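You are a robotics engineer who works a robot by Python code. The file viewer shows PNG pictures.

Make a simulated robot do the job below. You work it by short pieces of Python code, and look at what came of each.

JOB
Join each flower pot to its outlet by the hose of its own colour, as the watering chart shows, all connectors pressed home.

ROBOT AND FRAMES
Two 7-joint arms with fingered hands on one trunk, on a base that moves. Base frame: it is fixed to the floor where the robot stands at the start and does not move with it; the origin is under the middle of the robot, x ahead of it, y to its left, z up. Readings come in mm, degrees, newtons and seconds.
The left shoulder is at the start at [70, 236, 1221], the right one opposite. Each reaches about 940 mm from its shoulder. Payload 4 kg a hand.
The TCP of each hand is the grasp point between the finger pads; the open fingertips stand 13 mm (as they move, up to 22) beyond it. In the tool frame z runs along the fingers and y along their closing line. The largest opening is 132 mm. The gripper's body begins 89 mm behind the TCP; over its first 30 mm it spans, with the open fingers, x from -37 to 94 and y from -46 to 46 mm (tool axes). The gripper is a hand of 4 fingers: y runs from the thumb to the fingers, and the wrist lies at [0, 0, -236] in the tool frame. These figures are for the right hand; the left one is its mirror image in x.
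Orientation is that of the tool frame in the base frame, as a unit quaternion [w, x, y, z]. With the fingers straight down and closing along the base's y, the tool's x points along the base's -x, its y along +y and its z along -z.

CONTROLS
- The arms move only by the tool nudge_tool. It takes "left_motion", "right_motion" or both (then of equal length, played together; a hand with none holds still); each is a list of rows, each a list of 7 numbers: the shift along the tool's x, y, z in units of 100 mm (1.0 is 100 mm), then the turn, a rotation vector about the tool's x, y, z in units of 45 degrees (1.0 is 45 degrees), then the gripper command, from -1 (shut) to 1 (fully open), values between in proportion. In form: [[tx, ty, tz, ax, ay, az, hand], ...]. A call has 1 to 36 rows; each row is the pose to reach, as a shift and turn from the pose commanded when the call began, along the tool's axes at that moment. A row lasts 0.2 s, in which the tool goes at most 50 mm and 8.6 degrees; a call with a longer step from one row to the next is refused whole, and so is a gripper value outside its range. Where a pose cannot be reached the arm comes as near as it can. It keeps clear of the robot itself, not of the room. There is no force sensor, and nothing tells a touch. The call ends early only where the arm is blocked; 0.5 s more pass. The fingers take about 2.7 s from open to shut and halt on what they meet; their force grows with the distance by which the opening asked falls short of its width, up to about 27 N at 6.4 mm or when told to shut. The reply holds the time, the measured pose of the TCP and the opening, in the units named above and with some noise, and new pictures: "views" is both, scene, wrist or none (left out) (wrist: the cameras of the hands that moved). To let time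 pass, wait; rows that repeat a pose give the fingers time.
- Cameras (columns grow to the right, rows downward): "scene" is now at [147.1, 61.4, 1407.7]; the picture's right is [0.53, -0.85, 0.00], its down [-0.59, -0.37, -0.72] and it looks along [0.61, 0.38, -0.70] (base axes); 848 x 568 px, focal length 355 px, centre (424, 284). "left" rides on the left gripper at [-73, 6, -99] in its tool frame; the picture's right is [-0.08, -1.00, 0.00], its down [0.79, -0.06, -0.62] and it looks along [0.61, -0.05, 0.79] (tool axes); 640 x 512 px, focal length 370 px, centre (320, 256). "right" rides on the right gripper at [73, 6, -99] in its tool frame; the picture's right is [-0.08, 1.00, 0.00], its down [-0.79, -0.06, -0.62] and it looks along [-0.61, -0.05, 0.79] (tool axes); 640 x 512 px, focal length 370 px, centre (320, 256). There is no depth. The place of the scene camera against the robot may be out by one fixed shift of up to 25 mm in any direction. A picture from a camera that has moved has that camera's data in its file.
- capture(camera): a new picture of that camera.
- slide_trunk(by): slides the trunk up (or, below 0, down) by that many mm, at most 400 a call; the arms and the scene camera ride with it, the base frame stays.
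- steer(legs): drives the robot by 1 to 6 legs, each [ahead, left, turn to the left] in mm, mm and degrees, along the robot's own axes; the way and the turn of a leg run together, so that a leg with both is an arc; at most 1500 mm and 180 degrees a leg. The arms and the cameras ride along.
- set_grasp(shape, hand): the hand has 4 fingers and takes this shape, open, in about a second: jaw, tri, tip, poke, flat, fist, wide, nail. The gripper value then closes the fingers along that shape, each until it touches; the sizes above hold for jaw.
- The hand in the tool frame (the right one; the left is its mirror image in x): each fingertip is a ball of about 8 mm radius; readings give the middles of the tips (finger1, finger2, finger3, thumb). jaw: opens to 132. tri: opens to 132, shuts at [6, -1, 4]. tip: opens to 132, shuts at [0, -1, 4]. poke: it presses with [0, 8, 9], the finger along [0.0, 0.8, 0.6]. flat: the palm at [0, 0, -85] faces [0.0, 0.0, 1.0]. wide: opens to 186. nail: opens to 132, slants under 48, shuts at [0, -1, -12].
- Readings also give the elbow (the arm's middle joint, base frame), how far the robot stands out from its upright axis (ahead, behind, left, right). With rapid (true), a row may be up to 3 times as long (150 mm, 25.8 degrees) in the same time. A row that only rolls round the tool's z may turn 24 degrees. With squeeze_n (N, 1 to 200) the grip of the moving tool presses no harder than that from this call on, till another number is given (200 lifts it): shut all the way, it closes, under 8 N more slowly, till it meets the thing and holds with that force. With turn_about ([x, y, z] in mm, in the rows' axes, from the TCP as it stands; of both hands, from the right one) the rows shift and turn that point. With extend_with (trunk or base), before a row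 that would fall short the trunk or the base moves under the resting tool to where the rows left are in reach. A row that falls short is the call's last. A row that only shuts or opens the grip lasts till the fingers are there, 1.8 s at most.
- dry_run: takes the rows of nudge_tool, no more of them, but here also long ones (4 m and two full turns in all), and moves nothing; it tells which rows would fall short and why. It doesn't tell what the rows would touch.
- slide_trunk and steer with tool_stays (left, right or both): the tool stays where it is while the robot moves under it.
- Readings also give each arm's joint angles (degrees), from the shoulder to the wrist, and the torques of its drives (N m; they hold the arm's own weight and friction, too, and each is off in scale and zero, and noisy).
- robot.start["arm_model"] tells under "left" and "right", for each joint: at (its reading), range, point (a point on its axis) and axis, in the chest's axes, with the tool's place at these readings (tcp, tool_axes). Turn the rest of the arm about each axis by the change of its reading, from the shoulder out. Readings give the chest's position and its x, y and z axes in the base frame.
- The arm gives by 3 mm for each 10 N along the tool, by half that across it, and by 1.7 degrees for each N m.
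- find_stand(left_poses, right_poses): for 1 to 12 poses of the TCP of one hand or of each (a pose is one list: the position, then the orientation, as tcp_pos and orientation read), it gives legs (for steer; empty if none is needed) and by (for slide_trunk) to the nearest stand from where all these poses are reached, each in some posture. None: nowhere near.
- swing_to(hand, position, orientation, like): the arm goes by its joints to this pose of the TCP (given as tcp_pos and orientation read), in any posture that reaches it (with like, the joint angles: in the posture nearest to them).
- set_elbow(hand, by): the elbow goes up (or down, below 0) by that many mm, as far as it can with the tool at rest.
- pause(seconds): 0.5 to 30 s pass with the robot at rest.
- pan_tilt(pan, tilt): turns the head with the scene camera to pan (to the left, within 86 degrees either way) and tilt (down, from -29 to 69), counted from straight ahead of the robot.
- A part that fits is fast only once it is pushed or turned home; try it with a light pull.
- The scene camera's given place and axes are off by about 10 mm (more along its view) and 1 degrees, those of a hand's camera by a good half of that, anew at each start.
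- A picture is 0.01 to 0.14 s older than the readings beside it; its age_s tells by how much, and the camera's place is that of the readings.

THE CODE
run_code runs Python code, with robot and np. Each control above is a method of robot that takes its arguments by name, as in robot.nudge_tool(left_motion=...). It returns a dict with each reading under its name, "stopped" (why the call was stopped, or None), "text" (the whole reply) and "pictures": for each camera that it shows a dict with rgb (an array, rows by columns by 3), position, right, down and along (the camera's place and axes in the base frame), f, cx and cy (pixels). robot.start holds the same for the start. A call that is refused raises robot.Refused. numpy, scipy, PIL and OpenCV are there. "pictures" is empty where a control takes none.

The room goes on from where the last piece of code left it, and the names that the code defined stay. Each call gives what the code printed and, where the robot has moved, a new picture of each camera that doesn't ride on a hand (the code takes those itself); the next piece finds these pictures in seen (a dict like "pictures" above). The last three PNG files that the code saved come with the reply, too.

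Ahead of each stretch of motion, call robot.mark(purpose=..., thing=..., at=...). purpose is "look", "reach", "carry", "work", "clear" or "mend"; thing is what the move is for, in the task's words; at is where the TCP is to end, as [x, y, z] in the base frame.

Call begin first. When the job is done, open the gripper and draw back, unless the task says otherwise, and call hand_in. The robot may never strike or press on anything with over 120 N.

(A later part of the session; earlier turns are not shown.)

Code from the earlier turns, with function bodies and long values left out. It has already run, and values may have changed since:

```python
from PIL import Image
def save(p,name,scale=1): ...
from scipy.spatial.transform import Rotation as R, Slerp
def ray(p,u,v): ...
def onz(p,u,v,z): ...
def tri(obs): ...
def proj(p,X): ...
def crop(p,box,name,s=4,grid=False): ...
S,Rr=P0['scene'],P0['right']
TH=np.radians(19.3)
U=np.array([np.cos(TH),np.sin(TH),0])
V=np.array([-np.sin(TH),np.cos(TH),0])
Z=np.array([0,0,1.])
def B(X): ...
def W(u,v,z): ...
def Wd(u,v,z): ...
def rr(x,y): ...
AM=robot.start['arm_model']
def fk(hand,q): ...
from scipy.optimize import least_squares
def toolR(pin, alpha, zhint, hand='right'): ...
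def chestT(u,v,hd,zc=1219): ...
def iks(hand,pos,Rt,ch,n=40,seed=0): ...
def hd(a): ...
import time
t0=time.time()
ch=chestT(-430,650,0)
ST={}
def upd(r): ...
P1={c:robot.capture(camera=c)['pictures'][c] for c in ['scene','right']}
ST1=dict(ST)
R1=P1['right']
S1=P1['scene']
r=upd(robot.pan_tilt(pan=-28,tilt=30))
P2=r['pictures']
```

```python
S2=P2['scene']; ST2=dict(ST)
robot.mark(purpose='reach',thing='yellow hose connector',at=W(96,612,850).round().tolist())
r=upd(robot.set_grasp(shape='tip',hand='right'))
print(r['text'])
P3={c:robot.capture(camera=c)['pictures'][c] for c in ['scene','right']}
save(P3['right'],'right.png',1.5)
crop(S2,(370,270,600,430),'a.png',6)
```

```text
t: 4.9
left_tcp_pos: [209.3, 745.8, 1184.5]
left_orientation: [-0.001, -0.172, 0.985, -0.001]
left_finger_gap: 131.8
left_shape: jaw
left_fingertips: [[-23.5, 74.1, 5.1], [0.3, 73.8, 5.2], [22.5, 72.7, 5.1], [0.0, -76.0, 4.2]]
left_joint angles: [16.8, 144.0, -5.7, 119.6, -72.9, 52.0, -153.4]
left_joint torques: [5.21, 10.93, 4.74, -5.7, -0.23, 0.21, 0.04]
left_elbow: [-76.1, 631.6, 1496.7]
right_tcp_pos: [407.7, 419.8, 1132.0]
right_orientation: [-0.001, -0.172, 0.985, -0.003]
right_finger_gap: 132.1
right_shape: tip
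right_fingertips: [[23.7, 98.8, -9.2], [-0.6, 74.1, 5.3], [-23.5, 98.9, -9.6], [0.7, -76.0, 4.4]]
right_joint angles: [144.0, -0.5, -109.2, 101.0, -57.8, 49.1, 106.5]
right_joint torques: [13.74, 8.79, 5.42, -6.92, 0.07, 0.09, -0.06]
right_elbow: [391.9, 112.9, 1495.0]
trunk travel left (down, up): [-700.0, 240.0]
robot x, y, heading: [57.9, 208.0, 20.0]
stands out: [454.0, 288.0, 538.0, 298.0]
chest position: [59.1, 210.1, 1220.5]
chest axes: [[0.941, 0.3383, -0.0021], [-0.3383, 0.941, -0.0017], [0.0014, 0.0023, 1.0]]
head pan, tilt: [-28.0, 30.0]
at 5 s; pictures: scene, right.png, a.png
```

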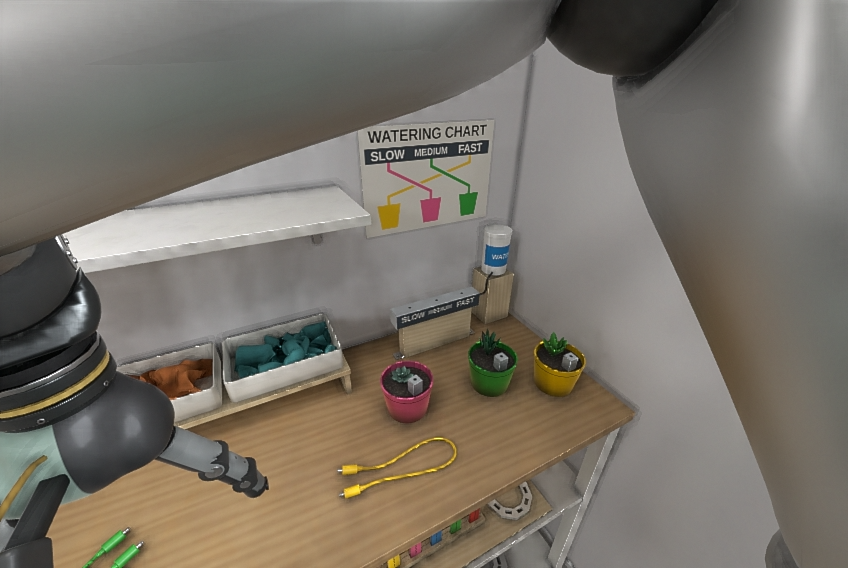

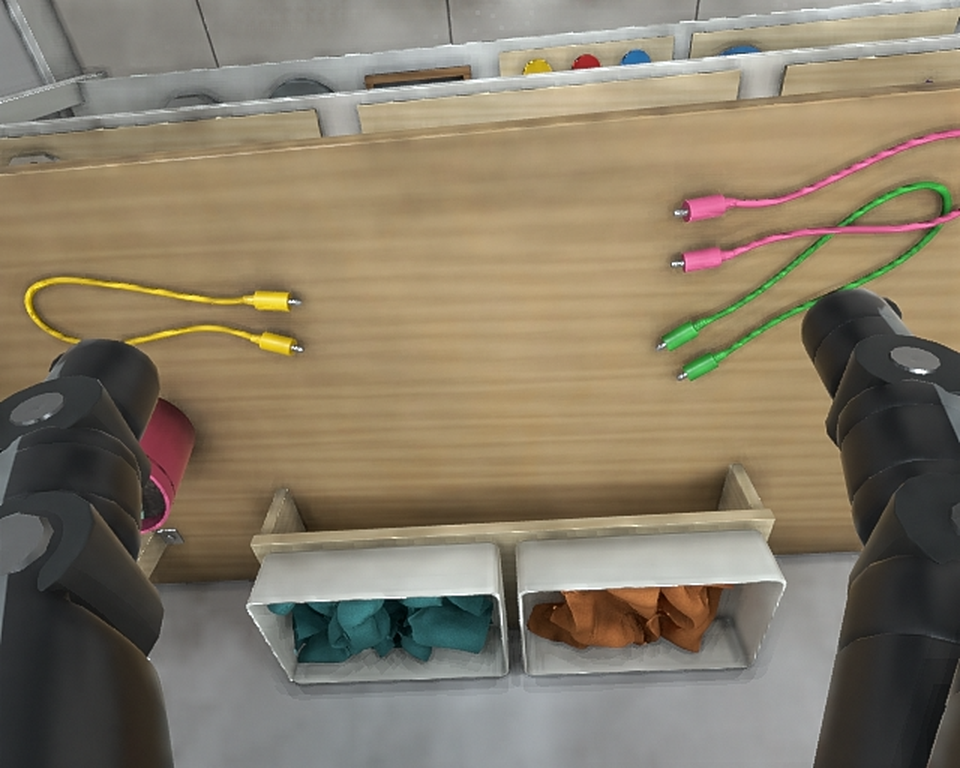

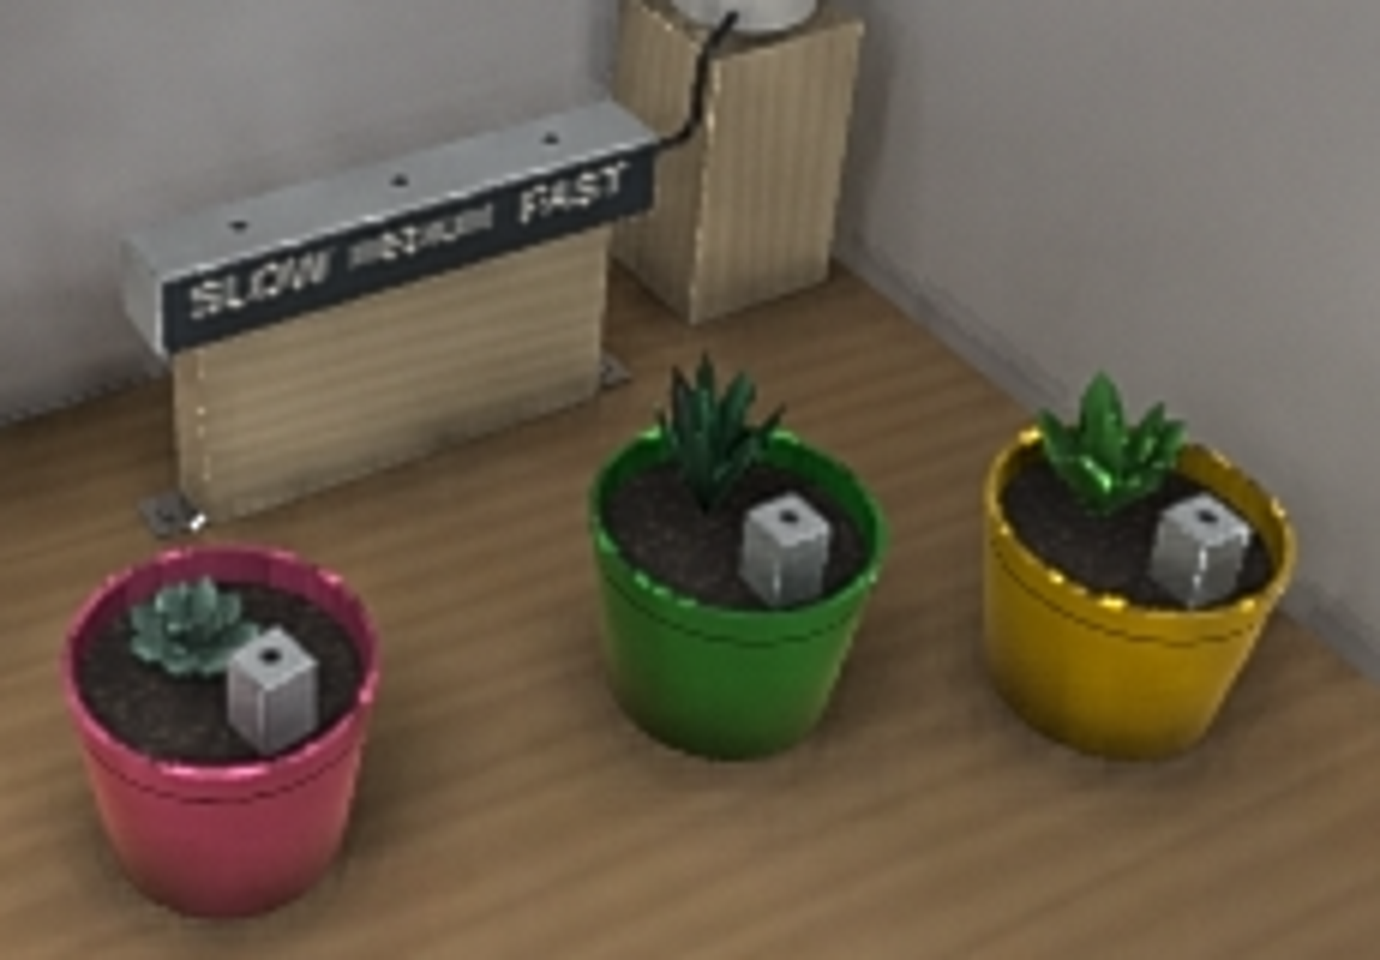

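```python
from PIL import ImageDraw
def gcrop(p,box,name,s=6,step=10,marks=None,gain=1.0):
    a=np.clip(p['rgb'].astype(float)*gain,0,255).astype(np.uint8)
    im=Image.fromarray(a).crop(box).resize((int((box[2]-box[0])*s),int((box[3]-box[1])*s)),Image.BICUBIC)
    d=ImageDraw.Draw(im)
    for x in range((box[0]//step+1)*step,box[2],step):
        X=(x-box[0])*s; d.line([X,0,X,8],fill=(255,255,255)); d.text((X+2,8),str(x),fill=(255,255,0))
    for y in range((box[1]//step+1)*step,box[3],step):
        Y=(y-box[1])*s; d.line([0,Y,8,Y],fill=(255,255,255)); d.text((10,Y-5),str(y),fill=(255,255,0))
    for m in (marks or []):
        X,Y=(m[0]-box[0])*s,(m[1]-box[1])*s; c=m[2] if len(m)>2 else (255,0,0)
        d.line([X-4,Y,X+4,Y],fill=c); d.line([X,Y-4,X,Y+4],fill=c)
    if name: im.save(name)
    return im
def darkspot(p,u,v,r=3):
    g=p['rgb'].astype(float).mean(2); x0,y0=int(u),int(v)
    w=g[y0-r:y0+r+1,x0-r:x0+r+1]; bg=np.median(w); k=np.clip(bg-w-0.25*(bg-w.min()),0,None)
    from scipy import ndimage as ni
    lab,n=ni.label(k>0); k=k*(lab==lab[np.unravel_index(np.argmax(k*np.exp(-((np.mgrid[-r:r+1,-r:r+1]**2).sum(0))/(r*r))),k.shape)])
    yy,xx=np.mgrid[y0-r:y0+r+1,x0-r:x0+r+1]+.5
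    return float((k*xx).sum()/k.sum()),float((k*yy).sum()/k.sum())
def s2(x,y): return (370+x/6,270+y/6)
OBS={'slow':[('S2',darkspot(S2,*s2(238,226),2)),('R0',darkspot(Rr,*rr(850,860),2))],
'med':[('S2',darkspot(S2,*s2(400,181),2)),('R0',darkspot(Rr,*rr(712,886),2))],
'fast':[('S2',darkspot(S2,*s2(550,138),2)),('R0',darkspot(Rr,*rr(585,910),2))],
'psock':[('S2',darkspot(S2,*s2(272,656),2)),('R0',darkspot(Rr,*rr(880,555),3))],
'gsock':[('S2',darkspot(S2,*s2(790,517),2)),('R0',darkspot(Rr,*rr(455,635),3))],
'ysock':[('S2',darkspot(S2,*s2(1208,517),2)),('R0',darkspot(Rr,*rr(122,625),3)),('S0',darkspot(S,736,326,2))],
'y1':[('S0',(452.5,316.5)),('S1',(648,442)),('S2',(351.5,491)),('R0',rr(1175,113)),('R1',(150+365/12,180+247/12))],
'y2':[('S0',(457.5,304)),('S1',(657,423)),('S2',(350,470)),('R0',rr(1168,193)),('R1',(150+410/12,180+588/12))],
'p1':[('S0',(200+815/8,240+541/8)),('S1',(456,368)),('R1',(704/1.5,208/1.5))],
'p2':[('S0',(200+862/8,240+442/8)),('S1',(464,352)),('R1',(701/1.5,260/1.5))],
'g1':[('S0',(200+990/8,240+288/8)),('R1',(680/1.5,336/1.5)),('S2',(127,555))],
'g2':[('S0',(200+968/8,240+209/8)),('R1',(701/1.5,366/1.5)),('S2',(114,541))],
'cornerR':[('S0',(790,427.5)),('S2',(636,411))],
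}
IM={'S0':S,'S1':S1,'S2':S2,'R0':Rr,'R1':R1}
HD={'S0':0.1,'S1':20,'S2':20}
def corr(p,dt,dr,shift=None):
    M=np.column_stack([p['right'],p['down'],p['along']]); u_,s_,vt=np.linalg.svd(M); M=u_@vt
    q=dict(p); q['position']=np.array(p['position'])+M@dt+(0 if shift is None else shift); M2=M@R.from_rotvec(np.radians(dr)).as_matrix()
    q['right'],q['down'],q['along']=M2.T; return q
names=list(OBS)
def cams(x):
    return {k:(corr(p,x[0:3],x[3:6],R.from_euler('z',HD[k],degrees=True).apply(x[6:9])) if k[0]=='S' else corr(p,x[9:12],x[12:15])) for k,p in IM.items()}
def res(x):
    C=cams(x); o=[x[0:3]/7,x[3:6]/.7,x[6:9]/13,x[9:12]/4,x[12:15]/.4]
    X=x[15:].reshape(-1,3)
    for n,Xi in zip(names,X):
        for k,uv in OBS[n]: o.append((proj(C[k],Xi)-uv)/0.8)
    zs=[X[names.index(n)][2] for n in ['y1','y2','p1','p2','g1','g2']]+[X[names.index('cornerR')][2]+7]; o.append((np.array(zs)-np.mean(zs))/1.)
    for grp in (['slow','med','fast'],['psock','gsock','ysock']):
        zs=[X[names.index(n)][2] for n in grp]; o.append((np.array(zs)-np.mean(zs))/1.)
    return np.concatenate(o)
x0=np.r_[np.zeros(15),np.concatenate([tri([(IM[k],*uv) for k,uv in OBS[n]])[0] for n in names])]
s=least_squares(res,x0); print(s.cost,np.round(s.x[:15],2).tolist())
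PT={n:X for n,X in zip(names,s.x[15:].reshape(-1,3))}
cov=np.linalg.inv(s.jac.T@s.jac); sd=np.sqrt(np.diag(cov))
for i,n in enumerate(names): print(n,B(PT[n]),sd[15+3*i:18+3*i])
XC=s.x[:15].copy(); C=cams(s.x)
ZT=PT['y1'][2]-7.2
for n,a in [('backR',s2(835,270)),('wall1',s2(0,428)),('wall2',s2(1380,680)),('standFL',s2(205,525)),('standFR',s2(597,398))]: print(n,B(onz(C['S2'],*a,ZT)))
```

```text
10.850577141662958 [-7.95, -4.33, 1.16, 0.1, -0.89, -0.28, -7.49, 4.34, 14.01, -1.44, -0.9, 0.97, 0.44, -0.02, 0.31]
slow [377.  368.6 978.7] [9.3 5.6 6.3]
med [377.1 295.1 978.7] [9.7 5.7 6.4]
fast [377.5 221.6 978.7] [10.1  6.   6.4]
psock [192.2 443.3 941.3] [7.1 4.9 5.5]
gsock [170.4 249.3 941.3] [7.8 5.2 5.6]
ysock [103.5 116.8 941.4] [7.6 5.7 5.5]
y1 [ 92.  611.5 846.6] [5.5 4.2 4.4]
y2 [131.4 604.3 846.7] [5.7 4.3 4.5]
p1 [ 42.6 935.7 846.9] [4.9 4.  4.6]
p2 [ 82.  940.4 846.8] [5.1 4.1 4.6]
g1 [149.1 934.7 846.8] [5.5 4.4 4.6]
g2 [180.7 956.5 846.8] [5.7 4.6 4.6]
cornerR [-10.3  22.8 840. ] [6.5 5.7 4.6]
backR [396.6  35.4 839.4]
wall1 [466.6 449.9 839.4]
wall2 [ 80.1  21.6 839.4]
standFL [366.2 393.4 839.4]
standFR [363.9 197.7 839.4]
at 5 s; pictures: none, as the robot has not moved
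```

```python
def Rq(q): return R.from_quat([q[1],q[2],q[3],q[0]]).as_matrix()
def qR(M): q=R.from_matrix(M).as_quat(); return [q[3],q[0],q[1],q[2]]
def pose(h,st=None):
    st=st or ST; return np.array(st[h+'_tcp_pos'],float),Rq(st[h+'_orientation'])
def toolR1(pin,alpha,zhint,hand='right'):
    # camera on the hose side
    p=np.array(pin,float);p/=np.linalg.norm(p); n=np.array(zhint,float);n-=p*(n@p);n/=np.linalg.norm(n)
    a=np.radians(alpha); z=p*np.sin(a)+n*np.cos(a); x=-p*np.cos(a)+n*np.sin(a)
    if hand=='left': x=-x
    return np.column_stack([x,np.cross(z,x),z])
GR={'right':1.0,'left':1.0}
def gv(gap): return gap/66-1
from scipy.interpolate import CubicSpline, PchipInterpolator
from scipy.spatial.transform import RotationSpline
def path(h,wps,vmax=40,wmax=7.5,grip=None,start=None,nmin=2):
    p0,R0=start or pose(h)
    Ps=np.array([p0]+[w[0] for w in wps]); Rs=R.from_matrix(np.array([R0]+[w[1] for w in wps]))
    d=[max(np.linalg.norm(Ps[i+1]-Ps[i])/vmax,np.degrees((Rs[i+1]*Rs[i].inv()).magnitude())/wmax,1e-3) for i in range(len(wps))]
    s=np.r_[0,np.cumsum(d)]
    Pb=np.array([B(p) for p in Ps]); fp=PchipInterpolator(s,Pb) if len(wps)>1 else (lambda t:Pb[0]+np.outer(t/s[-1],Pb[1]-Pb[0]))
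    fr=Slerp(s,Rs)
    ss=np.linspace(0,s[-1],400); pp=np.array([W(*b) for b in fp(ss)]); rr_=fr(ss)
    dl=np.maximum(np.linalg.norm(np.diff(pp,axis=0),axis=1)/vmax,np.degrees((rr_[1:]*rr_[:-1].inv()).magnitude())/wmax); L=np.r_[0,np.cumsum(dl+1e-9)]
    n=max(nmin,int(np.ceil(L[-1]))+2); 
    w=np.minimum(1,np.minimum((np.arange(n)+.7)/2.2,(n-np.arange(n)-.4)/2.2)); 
    while (w/w.sum()*L[-1]).max()>1.0:
        n+=1; w=np.minimum(1,np.minimum((np.arange(n)+.7)/2.2,(n-np.arange(n)-.4)/2.2))
    t=np.interp(np.cumsum(w)/w.sum()*L[-1],L,ss); t=np.clip(t,0,s[-1])
    pp=np.array([W(*b) for b in fp(t)]); rm=fr(t).as_matrix()
    g0=GR[h]; g1=g0 if grip is None else grip
    rows=[list(R0.T@(pp[i]-p0)/100)+list(np.degrees(R.from_matrix(R0.T@rm[i]).as_rotvec())/45)+[g0+(g1-g0)*min(1,(i+1)/max(1,n-1))] for i in range(n)]
    return [[float(v) for v in r] for r in rows]
LOG=[]
def show(h):
    p,Rm=pose(h); print('t',ST['t'],'stopped',ST['stopped'],'tcp',B(p),'z',np.round([Rm[:,2]@U,Rm[:,2]@V,Rm[2,2]],3).tolist(),'gap',ST[h+'_finger_gap'],'\n q',ST[h+'_joint angles'],'elbow',B(ST[h+'_elbow']),'chest',B(ST['chest position']),'\n tips',ST[h+'_fingertips'],'\n tau',ST[h+'_joint torques'])
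def run(h,rows,**k):
    r=upd(robot.nudge_tool(**{h+'_motion':rows},**k)); GR[h]=rows[-1][6]
    if r['stopped'] or 'short' in r['text']: print(r['text'])
    show(h); return r
def dry(h,rows): print(len(rows),robot.dry_run(**{h+'_motion':rows})['text'])
VIEWS={}
def snap(h,name,n=4):
    ps=[robot.capture(camera=h)['pictures'][h] for i in range(n)]
    p=dict(ps[-1]); p['rgb']=np.mean([q['rgb'] for q in ps],axis=0).round().astype(np.uint8)
    for k in ['position','right','down','along']: p[k]=np.mean([q[k] for q in ps],axis=0)
    p['st']=dict(ST); p['hand']=h; p['spread']=np.std([q['position'] for q in ps],axis=0); VIEWS[name]=p; return p
def r1(x,y): return (150+x/12,180+y/12)
a=onz(C['R1'],*r1(200,535),ZT+7.2); b=onz(C['R1'],*r1(615,640),ZT+7.2); d=B(b)-B(a); print(B(a),B(b),np.degrees(np.arctan2(d[1],d[0])))
ang=np.degrees(np.arctan2(d[1],d[0]))
Rg=toolR1(hd(ang),12,-Z)
rows=path('right',[(PT['y2']+Z*170-hd(ang)*20,Rg)],grip=gv(30))
dry('right',rows)
for n,a_ in [('bottlestandFL',s2(692,322)),('bottlestandFR',s2(828,280)),('rackleg',(348,391))]: print(n,B(onz(C['S2'],*a_,ZT)))
```

```text
[124.1 585.  846.6] [139.9 623.7 846.6] 67.8691177148662
12 every row is in reach
right fingertips at the last pose, as now bent (base frame): [[522.0, 264.0, 1021.0], [548.0, 288.0, 1012.0], [524.0, 309.0, 1031.0], [698.0, 280.0, 1013.0]]
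bottlestandFL [392.7 124.7 839.4]
bottlestandFR [391.3  43.9 839.4]
rackleg [320.8 552.9 839.4]
at 5 s; pictures: scene
```

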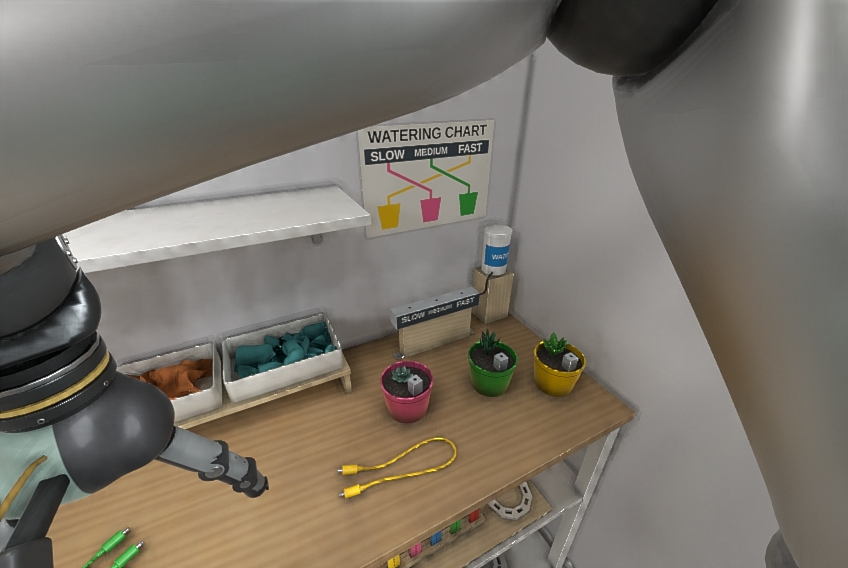

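```python
VIEWS['R0']=dict(Rr,st=dict(robot.start),hand='right'); VIEWS['R1']=dict(R1,st=ST1,hand='right')
robot.mark(purpose='reach',thing='yellow hose connector',at=PT['y2'].round().tolist())
run('right',rows)
p=snap('right','R2'); print(p['spread']); save(p,'right.png',2)
```

```text
t 8.5 stopped None tcp [ 122.4  586.1 1017.3] z [0.082, 0.196, -0.977] gap 29.7 
 q [128.5, 29.4, -127.3, 103.8, -52.4, 26.8, 8.3] elbow [-105.6  319.4 1400.2] chest [-433.1  703.2 1220. ] 
 tips [[23.1, 102.7, -12.3], [0.6, 23.0, 4.7], [-22.8, 103.1, -12.4], [0.0, -25.3, 4.0]] 
 tau [18.83, -0.4, 8.25, -4.87, 0.34, 0.1, -0.01]
[0. 0. 0.]
at 9 s; pictures: scene, right.png
```

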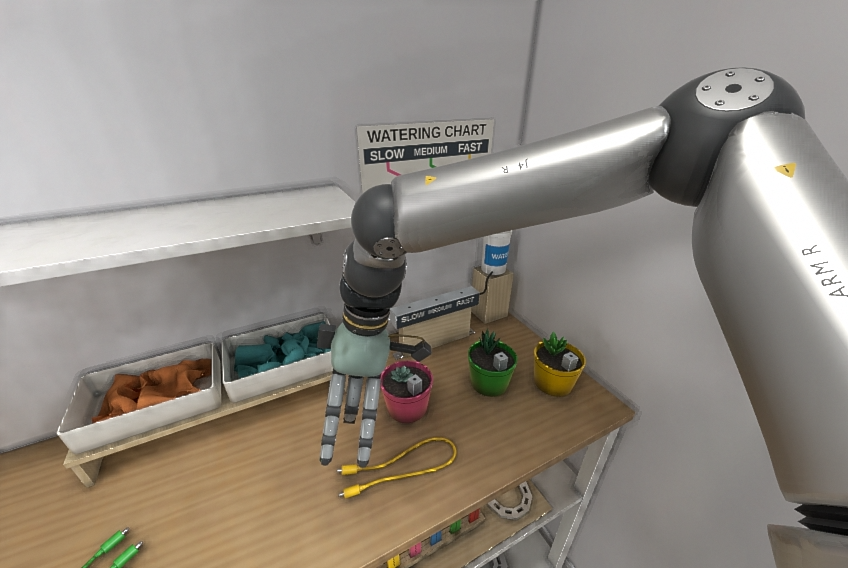

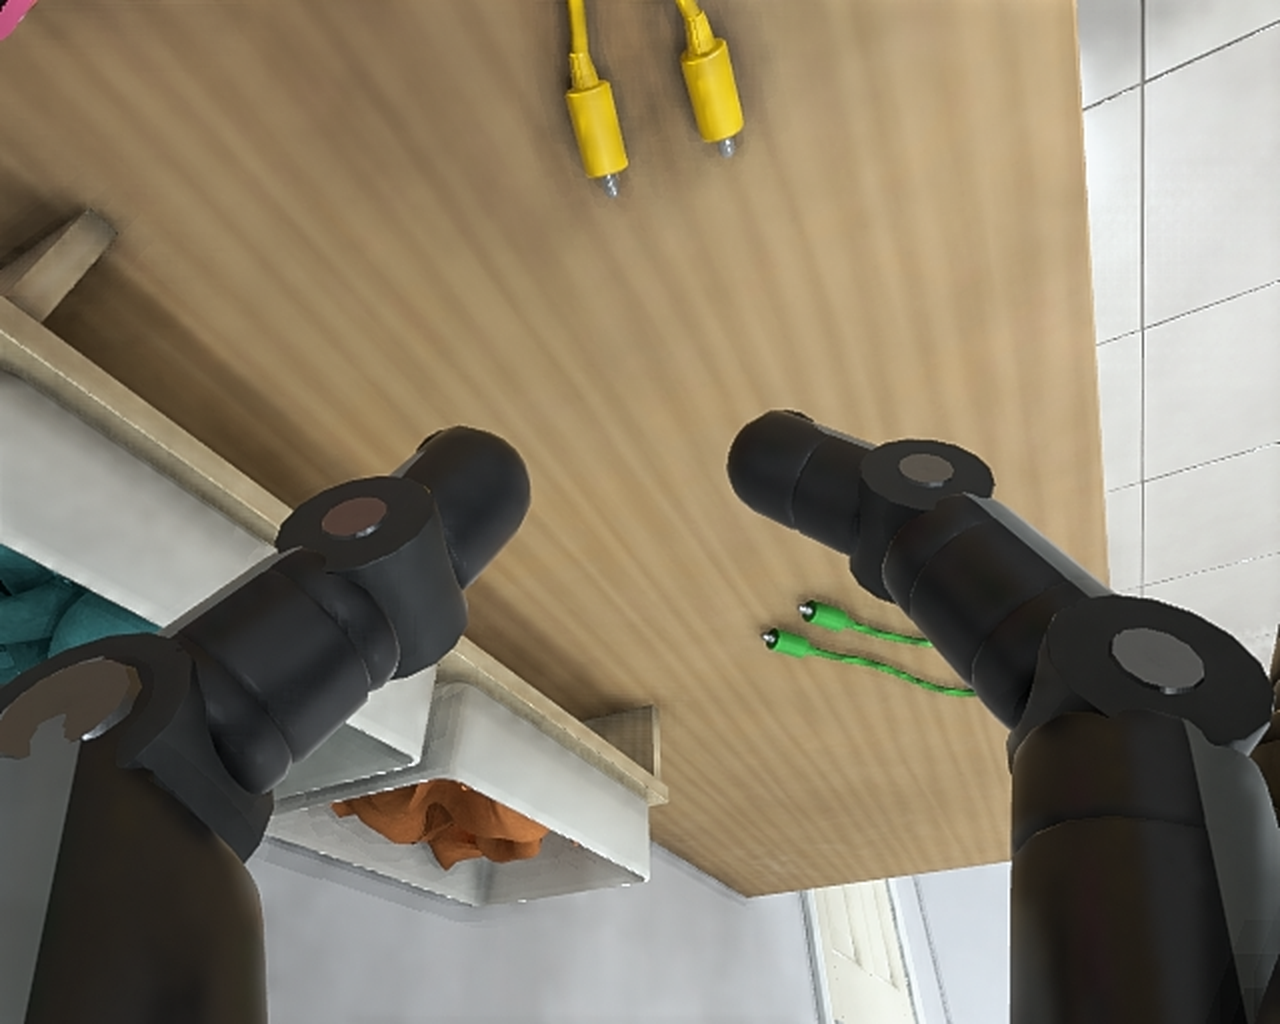

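```python
VIEWS['R1t']=dict(P3['right'],hand='right',st={'right_fingertips':[[23.7, 98.8, -9.2], [-0.6, 74.1, 5.3], [-23.5, 98.9, -9.6], [0.7, -76.0, 4.4]]})
def montage(ims,name,cols=2):
    w=max(i.width for i in ims);h=max(i.height for i in ims); rows_=(len(ims)+cols-1)//cols
    M=Image.new('RGB',(w*cols,h*rows_))
    for k,i in enumerate(ims): M.paste(i,((k%cols)*w,(k//cols)*h))
    M.save(name)
montage([gcrop(VIEWS['R2'],(180,195,290,305),None,6,gain=1.6),gcrop(VIEWS['R2'],(350,185,460,295),None,6,gain=1.6),gcrop(VIEWS['R1t'],(15,210,125,320),None,6,gain=1.6),gcrop(VIEWS['R1t'],(520,180,630,290),None,6,gain=1.6)],'a.png')
gcrop(VIEWS['R2'],(270,0,390,110),'b.png',10)
for k in ['R0','R1','R2']:
    p=VIEWS[k]; tp,Rt=pose('right',p['st']); print(k,Rt.T@(p['position']-tp),np.round(Rt.T@np.column_stack([p['right'],p['down'],p['along']]),4).tolist())
```

```text
R0 [ 73.1   5.8 -98.6] [[-0.0782, -0.7863, -0.6129], [0.9969, -0.0612, -0.0486], [0.0006, -0.6148, 0.7888]]
R1 [ 72.6   4.6 -98.7] [[-0.0768, -0.7843, -0.6156], [0.9971, -0.0626, -0.0448], [-0.0035, -0.6172, 0.7868]]
R2 [ 74.1   5.8 -98.6] [[-0.0748, -0.7852, -0.6147], [0.9973, -0.0577, -0.0476], [0.0019, -0.6165, 0.7873]]
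at 9 s; pictures: a.png, b.png
```

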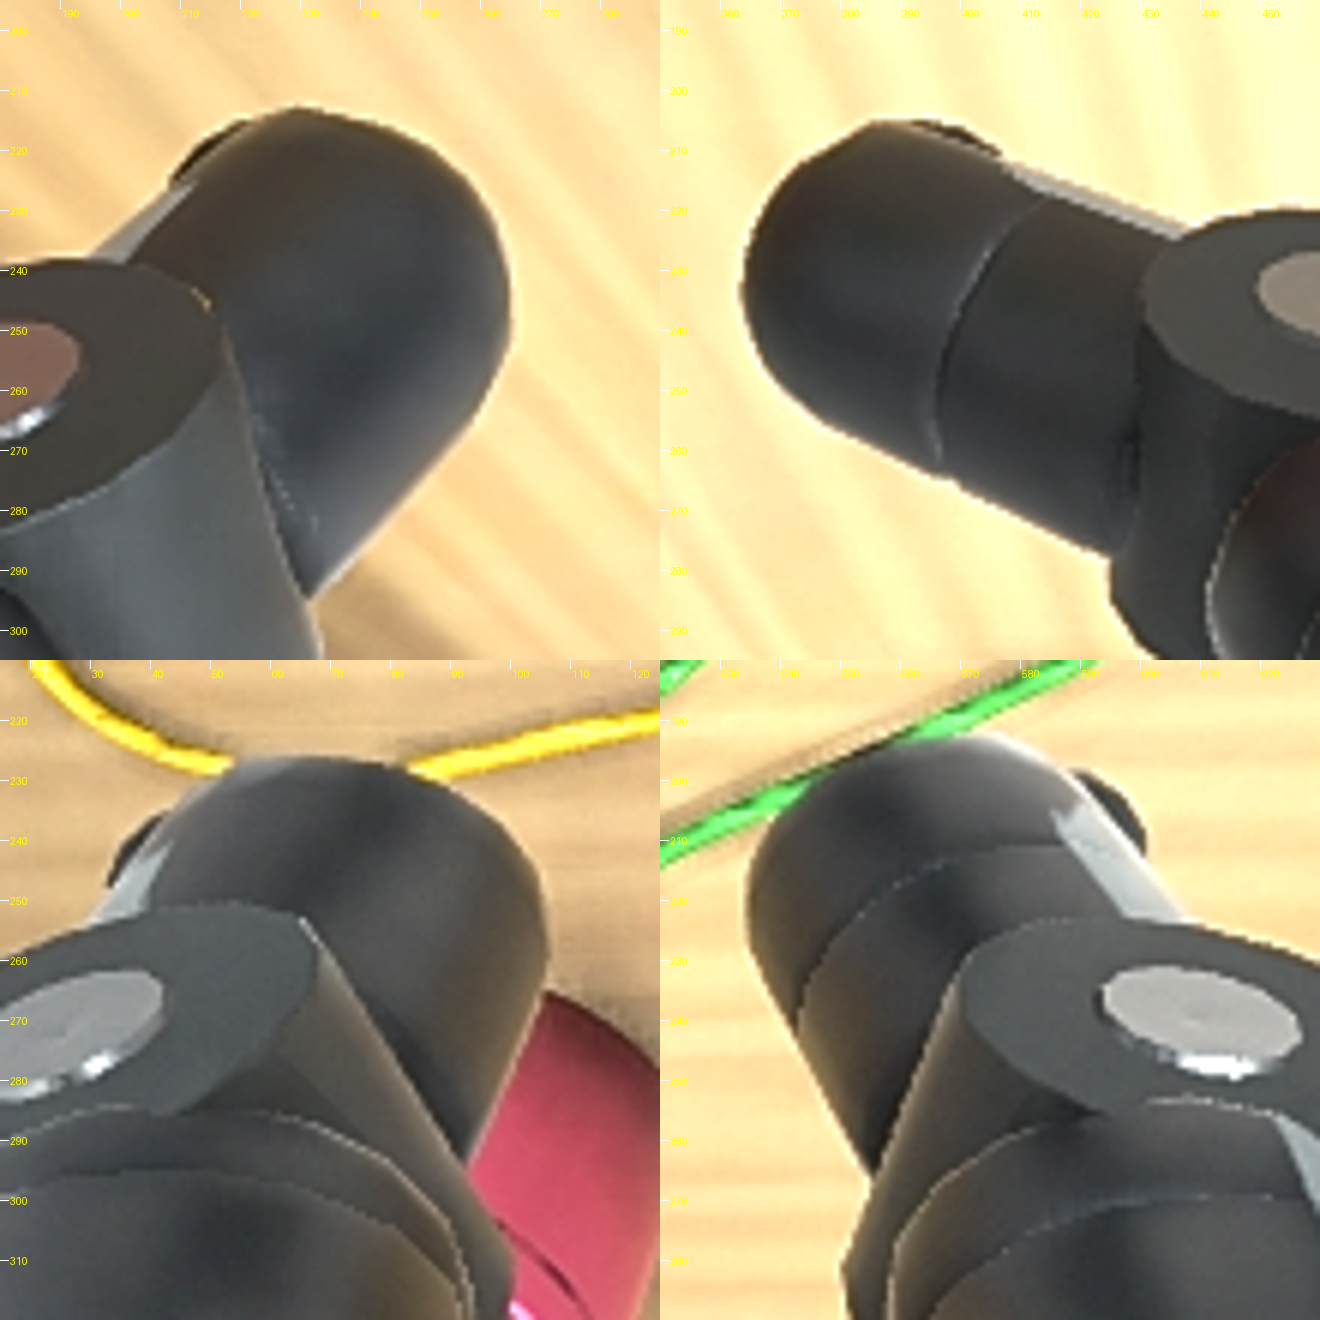

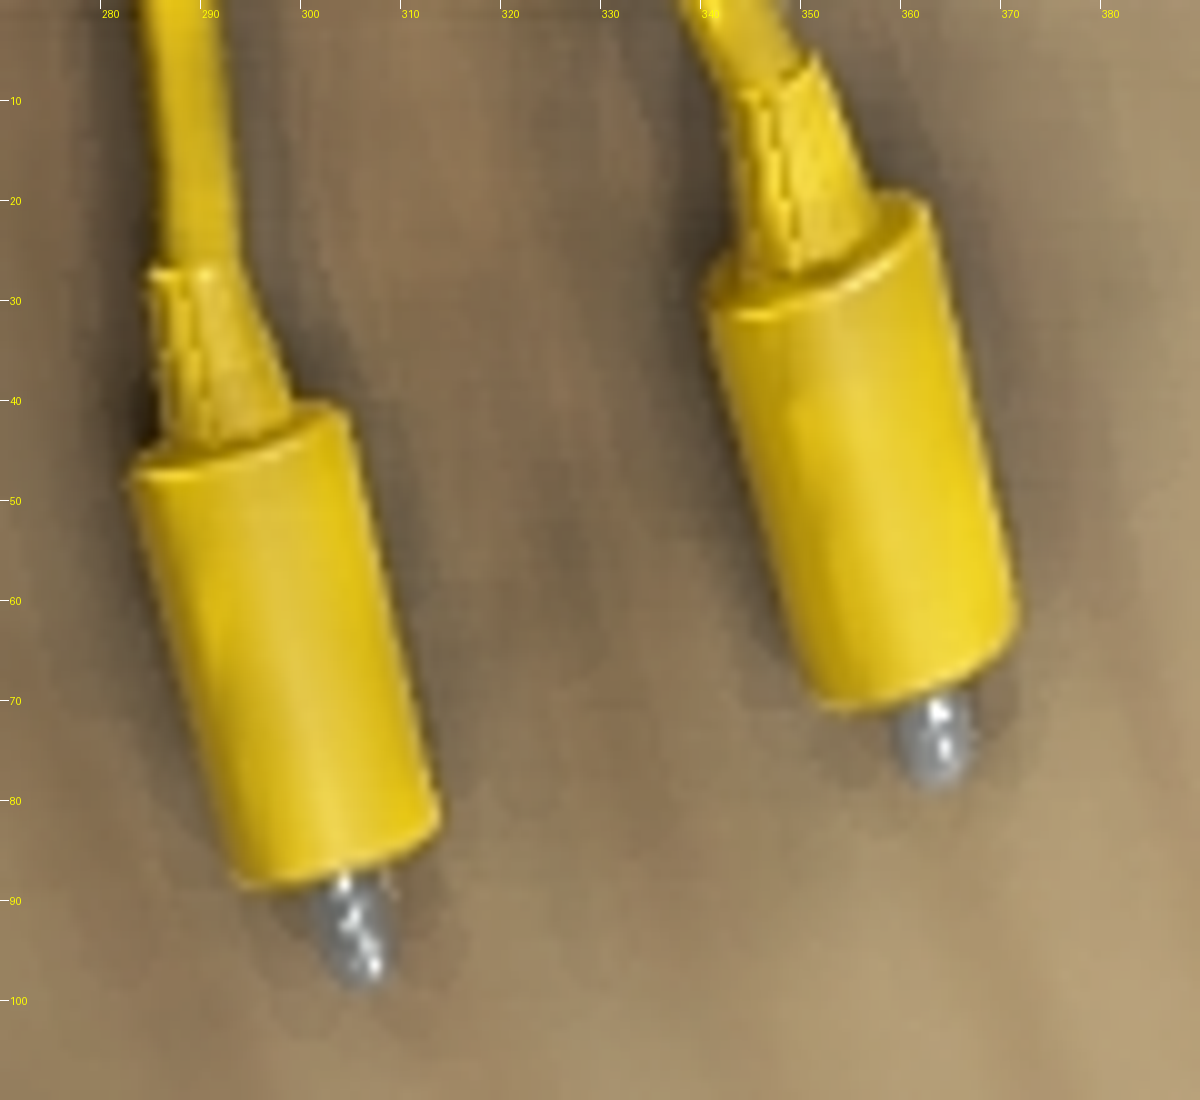

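```python
from scipy import ndimage as ni
def sample(img,pts): return ni.map_coordinates(img,[pts[...,1]-.5,pts[...,0]-.5],order=3,mode='nearest')
def radial_edges(p,c,a0,a1,r0,r1,n=25):
    g=p['rgb'].astype(float).max(2); out=[]
    for a in np.radians(np.linspace(a0,a1,n)):
        rs=np.arange(r0,r1,.1); pts=np.array(c)+np.outer(rs,[np.cos(a),np.sin(a)]); v=sample(g,pts); d=ni.gaussian_filter1d(v,4,order=1); out.append(pts[np.argmax(d)])
    return np.array(out)
CN={'right':(np.array([73.2,5.6,-98.7]),np.array([[-0.0766,-0.7853,-0.6144],[0.9971,-0.0605,-0.0470],[0,-0.6162,0.7876]]))}
u_,s_,vt=np.linalg.svd(CN['right'][1]); CN['right']=(CN['right'][0],u_@vt)
Mx=np.diag([-1,1,1]); CN['left']=(Mx@CN['right'][0],(Mx@CN['right'][1])*np.array([-1,1,1]))
print(np.round(CN['left'][1].T,3).tolist())
def toolcam(h,x):
    c,M=CN[h]; M2=M@R.from_rotvec(np.radians(x[3:6])).as_matrix()
    return {'position':c+M@x[:3],'right':M2[:,0],'down':M2[:,1],'along':M2[:,2],'f':369.8*(1+(x[6] if len(x)>6 else 0)),'cx':320.,'cy':256.}
def rays(p,uv):
    uv=np.atleast_2d(uv); d=np.array(p['along'])+np.outer((uv[:,0]-p['cx'])/p['f'],p['right'])+np.outer((uv[:,1]-p['cy'])/p['f'],p['down']); return d/np.linalg.norm(d,axis=1)[:,None]
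SPH={'right':[('t',radial_edges(VIEWS['R2'],(235,246),-70,35,22,38),[0,-25.3,4.2]),('f',radial_edges(VIEWS['R2'],(390,234),115,235,20,34),[0,23,4.9]),
 ('t',radial_edges(VIEWS['R1t'],(70,256),-95,15,22,44),[0,-75.9,4.3]),('f',radial_edges(VIEWS['R1t'],(567,221),165,290,22,42),[0,74.0,5.1])]}
def sphres(h,xc,rt,rf):
    cam=toolcam(h,xc); o=[]
    for k,uv,c in SPH[h]:
        d=rays(cam,uv); w=np.array(c)-cam['position']; o.append(np.linalg.norm(np.cross(d,w),axis=1)-(rt if k=='t' else rf))
    return np.concatenate(o)
for prior in [0.01,0.4]:
    s=least_squares(lambda x:np.r_[sphres('right',x[:6],x[6],x[7])/.3,x[:3]/8,x[3:6]/prior],np.r_[np.zeros(6),9,8])
    print(np.round(s.x,2).tolist(),np.std(sphres('right',s.x[:6],*s.x[6:])))
print(np.round(sphres('right',s.x[:6],*s.x[6:]),1).reshape(4,-1))
```

```text
[[-0.077, -0.997, 0.0], [0.785, -0.06, -0.616], [0.614, -0.047, 0.788]]
[0.61, -0.7, 15.06, 0.0, 0.0, 0.01, 8.92, 8.97] 0.38242319486547116
[1.43, -0.74, 15.4, 0.06, 0.24, 0.93, 10.4, 7.76] 0.22222555780454495
[[-0.1 -0.1 -0.   0.1  0.1  0.1  0.2  0.2  0.2  0.3  0.3  0.1  0.1  0.1
   0.1  0.1  0.   0.   0.1  0.1 -0.  -0.2 -0.2 -0.2 -0.2]
 [ 0.1  0.  -0.1 -0.1 -0.1 -0.  -0.  -0.  -0.  -0.1  0.   0.1  0.   0.2
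   0.   0.1  0.1  0.   0.1  0.   0.1  0.1  0.1  0.2  0.1]
 [-0.1 -0.1 -0.1 -0.2 -0.1 -0.1  0.  -0.1 -0.   0.  -0.1 -0.   0.   0.1
   0.1  0.   0.1  0.1 -0.1 -0.3 -0.3 -0.4 -0.3 -0.4  1.4]
 [ 0.1  0.1 -0.  -0.  -0.1 -0.1 -0.1 -0.2 -0.2 -0.2 -0.3  0.5  0.2  0.
  -0.1 -0.  -0.   0.2  0.4 -0.3 -0.3  0.3 -0.3 -0.2 -0.2]]
at 9 s; pictures: none, as the robot has not moved
```

```python
def rawtool(p):
    # tool pose of a view: mean of the TCP reading and of the pose implied by the camera reading
    h=p['hand']; c,M=CN[h]; Mc=np.column_stack([p['right'],p['down'],p['along']]); u_,s_,vt=np.linalg.svd(Mc); Rc=u_@vt@M.T; tc=np.array(p['position'])-Rc@c
    if h+'_tcp_pos' not in p['st']: return tc,Rc
    t,Rt=pose(h,p['st']); Rm=R.from_matrix(np.array([Rc,Rt])).mean().as_matrix()
    return (t+np.array(p['position'])-Rm@c)/2,Rm
def wcam(p,xc,dp=None):
    t,Rm=rawtool(p) if 'tool' not in p else p['tool']
    if dp is not None: t=t+dp[:3]; Rm=R.from_rotvec(np.radians(dp[3:])).as_matrix()@Rm
    c=toolcam(p['hand'],xc); return dict(c,position=t+Rm@c['position'],right=Rm@c['right'],down=Rm@c['down'],along=Rm@c['along'],rgb=p['rgb'])
for k in ['R0','R1','R2']: VIEWS[k]['tool']=rawtool(VIEWS[k])
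OBS['y1'].append(('R2',(356.5,45.5))); OBS['y2'].append(('R2',(298.5,64.5)))
OBS['g1'].append(('R2',(826/2,615/2))); OBS['g2'].append(('R2',(788/2,643/2)))
names=list(OBS); vk=['R0','R1','R2']
def cams(x):
    C={k:corr(IM[k],x[0:3],x[3:6],R.from_euler('z',HD[k],degrees=True).apply(x[6:9])) for k in ['S0','S1','S2']}
    for i,k in enumerate(vk): C[k]=wcam(VIEWS[k],x[9:16],x[18+6*i:24+6*i])
    return C
def res(x,fp=0.05):
    C=cams(x); n0=18+6*len(vk); o=[x[0:3]/np.array([7,7,14]),x[3:6]/.7,x[6:9]/13,x[9:12]/np.array([4,4,10]),x[12:15]/.5,[x[15]/fp],(x[18:n0].reshape(-1,6)/np.array([.5,.5,.5,.1,.1,.1])).ravel()]
    o.append(np.clip(sphres('right',x[9:16],x[16],x[17]),-.5,.5)/1.); o.append([(x[16]-9.5)/.5,(x[17]-8.3)/.5])
    X=x[n0:].reshape(-1,3)
    for n,Xi in zip(names,X):
        for k,uv in OBS[n]: o.append((proj(C[k],Xi)-uv)/0.8)
    zs=[X[names.index(n)][2] for n in ['y1','y2','p1','p2','g1','g2']]+[X[names.index('cornerR')][2]+7]; o.append((np.array(zs)-np.mean(zs))/1.)
    for grp in (['slow','med','fast'],['psock','gsock','ysock']):
        zs=[X[names.index(n)][2] for n in grp]; o.append((np.array(zs)-np.mean(zs))/1.)
    return np.concatenate(o)
for fp in [0.05,1e-4]:
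    x0=np.r_[XC[:9],0,0,15,0,0,0,0,9.5,8.3,np.zeros(6*len(vk)),np.concatenate([PT[n] for n in names])]
    s=least_squares(res,x0,args=(fp,)); print(s.cost,np.round(s.x[:18],3).tolist())
    n0=18+6*len(vk); sd=np.sqrt(np.diag(np.linalg.inv(s.jac.T@s.jac))); print(np.round(sd[9:16],3).tolist())
    for i,n in enumerate(names): print(n,B(s.x[n0+3*i:n0+3+3*i]),sd[n0+3*i:n0+3+3*i])
PT={n:X for n,X in zip(names,s.x[n0:].reshape(-1,3))}; XH={'right':s.x[9:16].copy()}; XS=s.x[:9].copy(); C=cams(s.x)
```

```text
13.761553713107137 [-8.505, -1.372, 4.087, 0.121, -0.977, -0.432, 0.628, 3.445, 6.885, 1.271, 0.534, 13.099, 0.575, -0.139, 0.23, 0.01, 9.335, 8.416]
[0.534, 0.585, 1.196, 0.276, 0.171, 0.136, 0.007]
slow [394.9 365.5 961.7] [8.6 2.1 7.1]
med [395.2 291.2 961.7] [8.8 2.  7.1]
fast [395.8 216.8 961.7] [9.1 2.3 7.2]
psock [206.5 441.1 925.6] [4.9 1.7 5.4]
gsock [185.1 245.2 925.6] [5.4 2.  5.5]
ysock [118.2 110.5 925.5] [5.3 2.8 5.4]
y1 [103.9 610.3 831. ] [0.9 1.1 2.9]
y2 [143.1 603.3 831.4] [0.9 1.2 3.1]
p1 [ 53.  937.2 831.1] [1.2 1.5 3.2]
p2 [ 92.7 941.9 831.1] [1.3 1.6 3.2]
g1 [159.9 935.7 831. ] [1.2 1.6 3.1]
g2 [192.1 957.8 830.8] [1.3 1.7 3.1]
cornerR [  2.5  15.9 824.2] [2.5 2.3 3.2]
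14.627007750716544 [-8.583, -2.198, 3.708, 0.119, -0.932, -0.403, -0.21, 3.001, 9.507, 1.622, 0.099, 14.296, 0.329, -0.242, 0.247, 0.0, 9.47, 8.339]
[0.49, 0.442, 0.772, 0.201, 0.152, 0.135, 0.0]
slow [388.7 366.4 969. ] [7.1 1.8 4.4]
med [389.3 292.5 969. ] [7.5 1.8 4.4]
fast [390.1 218.4 969.1] [7.8 2.2 4.4]
psock [203.8 441.  930.7] [4.4 1.5 3.8]
gsock [182.8 245.6 930.7] [5.1 1.9 3.8]
ysock [115.8 111.2 930.6] [4.9 2.8 3.8]
y1 [103.6 609.7 833.9] [0.8 0.9 1.8]
y2 [142.6 602.6 834.5] [0.9 0.9 1.9]
p1 [ 52.8 936.6 834.2] [1.2 1.4 2. ]
p2 [ 92.5 941.3 834.1] [1.3 1.5 2.1]
g1 [159.8 935.2 834. ] [1.2 1.5 2. ]
g2 [192.1 957.4 833.9] [1.3 1.6 2. ]
cornerR [  1.5  15.  827.3] [2.4 2.1 2.1]
at 9 s; pictures: none, as the robot has not moved
```

```python
def colmap(p,col):
    a=p['rgb'].astype(float); r,g,b=a[...,0],a[...,1],a[...,2]
    if col=='y': return ((r+g)/2-b)/((r+g)/2+12)
    if col=='g': return (g-(r+b)/2)/(g+15)
    if col=='p': return ((r+b)/2-g)/((r+b)/2+15)
def axis_from(az,el): 
    a,e=np.radians([az,el]); return Wd(np.cos(a)*np.cos(e),np.sin(a)*np.cos(e),np.sin(e))
def cyl_outline(cam,F,ax,rad,L,parts='lrfb',trim=(0.08,0.92)):
    # F: centre of the front face, ax: toward the pin. returns 3D contour points and labels
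    w=cam['position']-F; w=w-ax*(w@ax); dist=np.linalg.norm(w); e1=w/dist; e2=np.cross(ax,e1); th=np.arccos(rad/dist); out=[];lab=[]
    for k,sg in (('l',1),('r',-1)):
        if k in parts:
            for t in np.linspace(*trim,14): out.append(F-ax*L*t+rad*(e1*np.cos(th)+sg*e2*np.sin(th))); lab.append(k)
    cf=(cam['position']-F)@ax
    if 'f' in parts:
        for a in np.linspace(-1.2,1.2,13):
            a2=a if cf<0 else np.pi-a; out.append(F+rad*(e1*np.cos(a2)+e2*np.sin(a2))); lab.append('f')
    if 'b' in parts:
        for a in [-1.2,-1.05,-.9,.9,1.05,1.2]:
            a2=np.pi-a if cf<-L else a; out.append(F-ax*L+rad*(e1*np.cos(a2)+e2*np.sin(a2))); lab.append('b')
    return np.array(out),lab
def projN(cam,X):
    d=np.atleast_2d(X)-cam['position']; z=d@cam['along']; return np.c_[cam['cx']+cam['f']*(d@cam['right'])/z,cam['cy']+cam['f']*(d@cam['down'])/z]
def normals(cam,F,ax,rad,L,parts,trim):
    X,lab=cyl_outline(cam,F,ax,rad,L,parts,trim); uv=projN(cam,X); c=projN(cam,F-ax*L/2)[0]; N=[]
    for Xi,k,u in zip(X,lab,uv):
        rv=Xi-F; rv=rv-ax*(rv@ax); t3=ax if k in 'lr' else np.cross(ax,rv)/rad
        t=projN(cam,Xi+t3*.1)[0]-u; n=np.array([t[1],-t[0]]); n/=np.linalg.norm(n); N.append(n if n@(u-c)>0 else -n)
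    return uv,np.array(N),lab
def find_edges(cm,uv,N,w=4):
    s=np.arange(-w,w+.01,.1); E=[];Q=[]
    for u,n in zip(uv,N):
        d=-ni.gaussian_filter1d(sample(cm,u+np.outer(s,n)),5,order=1); i=np.argmax(d); E.append(u+s[i]*n); Q.append(d[i] if 2<i<len(s)-3 else 0)
    return np.array(E),np.array(Q)
def fit_cyl(camlist,col,mk,x0,prior=None,parts='lrfb',ws=(6,3,2),trim=(0.08,0.92),draw=None):
    x=np.array(x0,float); cms=[colmap(c,col) for c in camlist]
    for w in ws:
        D=[]
        for c,cm in zip(camlist,cms):
            uv,N,lab=normals(c,*mk(x),parts,trim); E,Q=find_edges(cm,uv,N,w); D.append((E,N,Q>0.25*np.median(Q)))
        def f(x):
            o=[(((projN(c,cyl_outline(c,*mk(x),parts,trim)[0])-E)*N).sum(1))[ok]/.4 for c,(E,N,ok) in zip(camlist,D)]
            if prior: o.append(prior(x))
            return np.concatenate(o)
        s=least_squares(f,x,loss='soft_l1'); x=s.x
    sd=np.sqrt(np.diag(np.linalg.pinv(s.jac.T@s.jac)))
    if draw:
        ims=[]
        for c,(E,N,ok) in zip(camlist,D):
            F,ax,rad,L=mk(x); uv=projN(c,cyl_outline(c,F,ax,rad,L,parts,trim)[0]); m=uv.mean(0); hw=int(max(20,np.ptp(uv,axis=0).max()*.95))
            pin=projN(c,np.array([F+ax*PINL]))
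            ims.append(gcrop(c,(int(m[0])-hw,int(m[1])-hw,int(m[0])+hw,int(m[1])+hw),None,320/hw,marks=[(a,b,(255,0,0)) for a,b in uv]+[(a,b,(0,0,255)) for a,b in E[ok]]+[(*pin[0],(0,255,0))]))
        montage(ims,draw,min(2,len(ims)))
    return x,sd,np.std(s.fun)*.4
PINL=10
cR2=wcam(VIEWS['R2'],XH['right'])
for n,az in [('y2',68),('y1',76)]:
    b=B(PT[n]+hd(az)*12)
    x,sd,e=fit_cyl([cR2],'y',lambda x:(W(x[0],x[1],b[2]),axis_from(x[2],0),x[3],x[4]),[b[0],b[1],az,6.2,24],draw='a.png' if n=='y2' else 'b.png')
    print(n,np.round(x,2).tolist(),np.round(sd,2).tolist(),e)
```

```text
y2 [145.25, 615.24, 74.44, 7.46, 25.54] [0.13, 0.12, 0.5, 0.06, 0.24] 0.4467991445206805
y1 [105.32, 622.09, 82.99, 7.9, 23.63] [0.13, 0.12, 0.58, 0.06, 0.2] 0.42895555782173256
at 9 s; pictures: a.png, b.png
```

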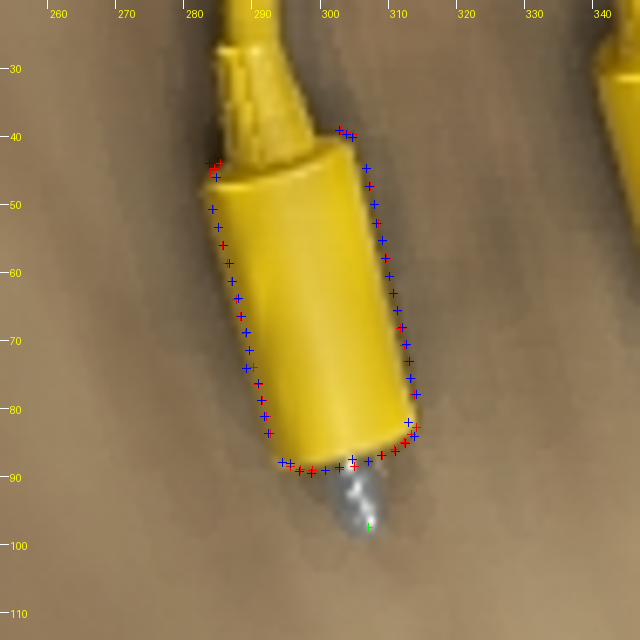

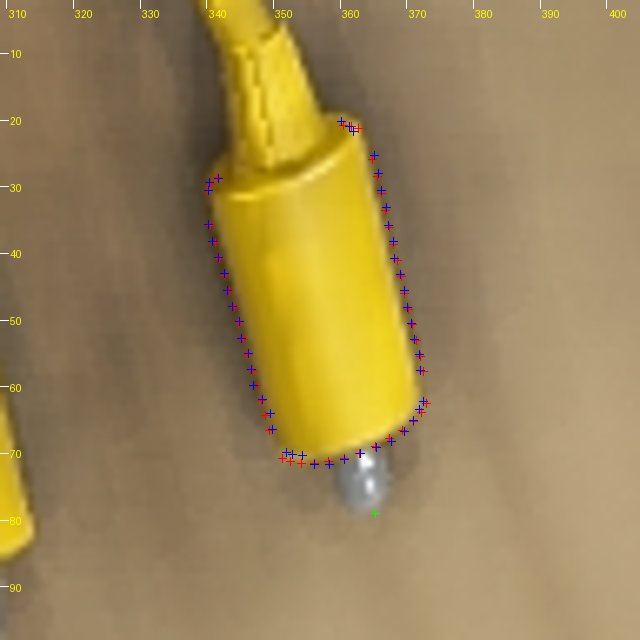

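```python
F=W(145.2,615.2,834.2); ax=hd(74.4)
Rg=toolR1(ax,8,-Z)
PIN0=np.array([0,-1,4.5])
pg=F-ax*15-Rg@PIN0
run('right',path('right',[(pg+Z*55,Rg)],grip=gv(24)))
p=snap('right','R3'); p['tool']=rawtool(p); save(p,'right.png',2)
```

```text
t 10.1 stopped None tcp [141.  601.3 893.8] z [0.031, 0.138, -0.99] gap 22.9 
 q [111.9, 22.2, -127.3, 93.7, -51.6, 18.9, -1.6] elbow [ -47.8  360.9 1326.3] chest [-433.1  702.3 1220.5] 
 tips [[22.9, 102.3, -11.8], [0.0, 19.7, 5.6], [-23.1, 102.0, -11.7], [-0.3, -22.3, 4.2]] 
 tau [21.58, 1.12, 8.1, -3.19, 0.35, 0.02, -0.05]
at 10 s; pictures: scene, right.png
```

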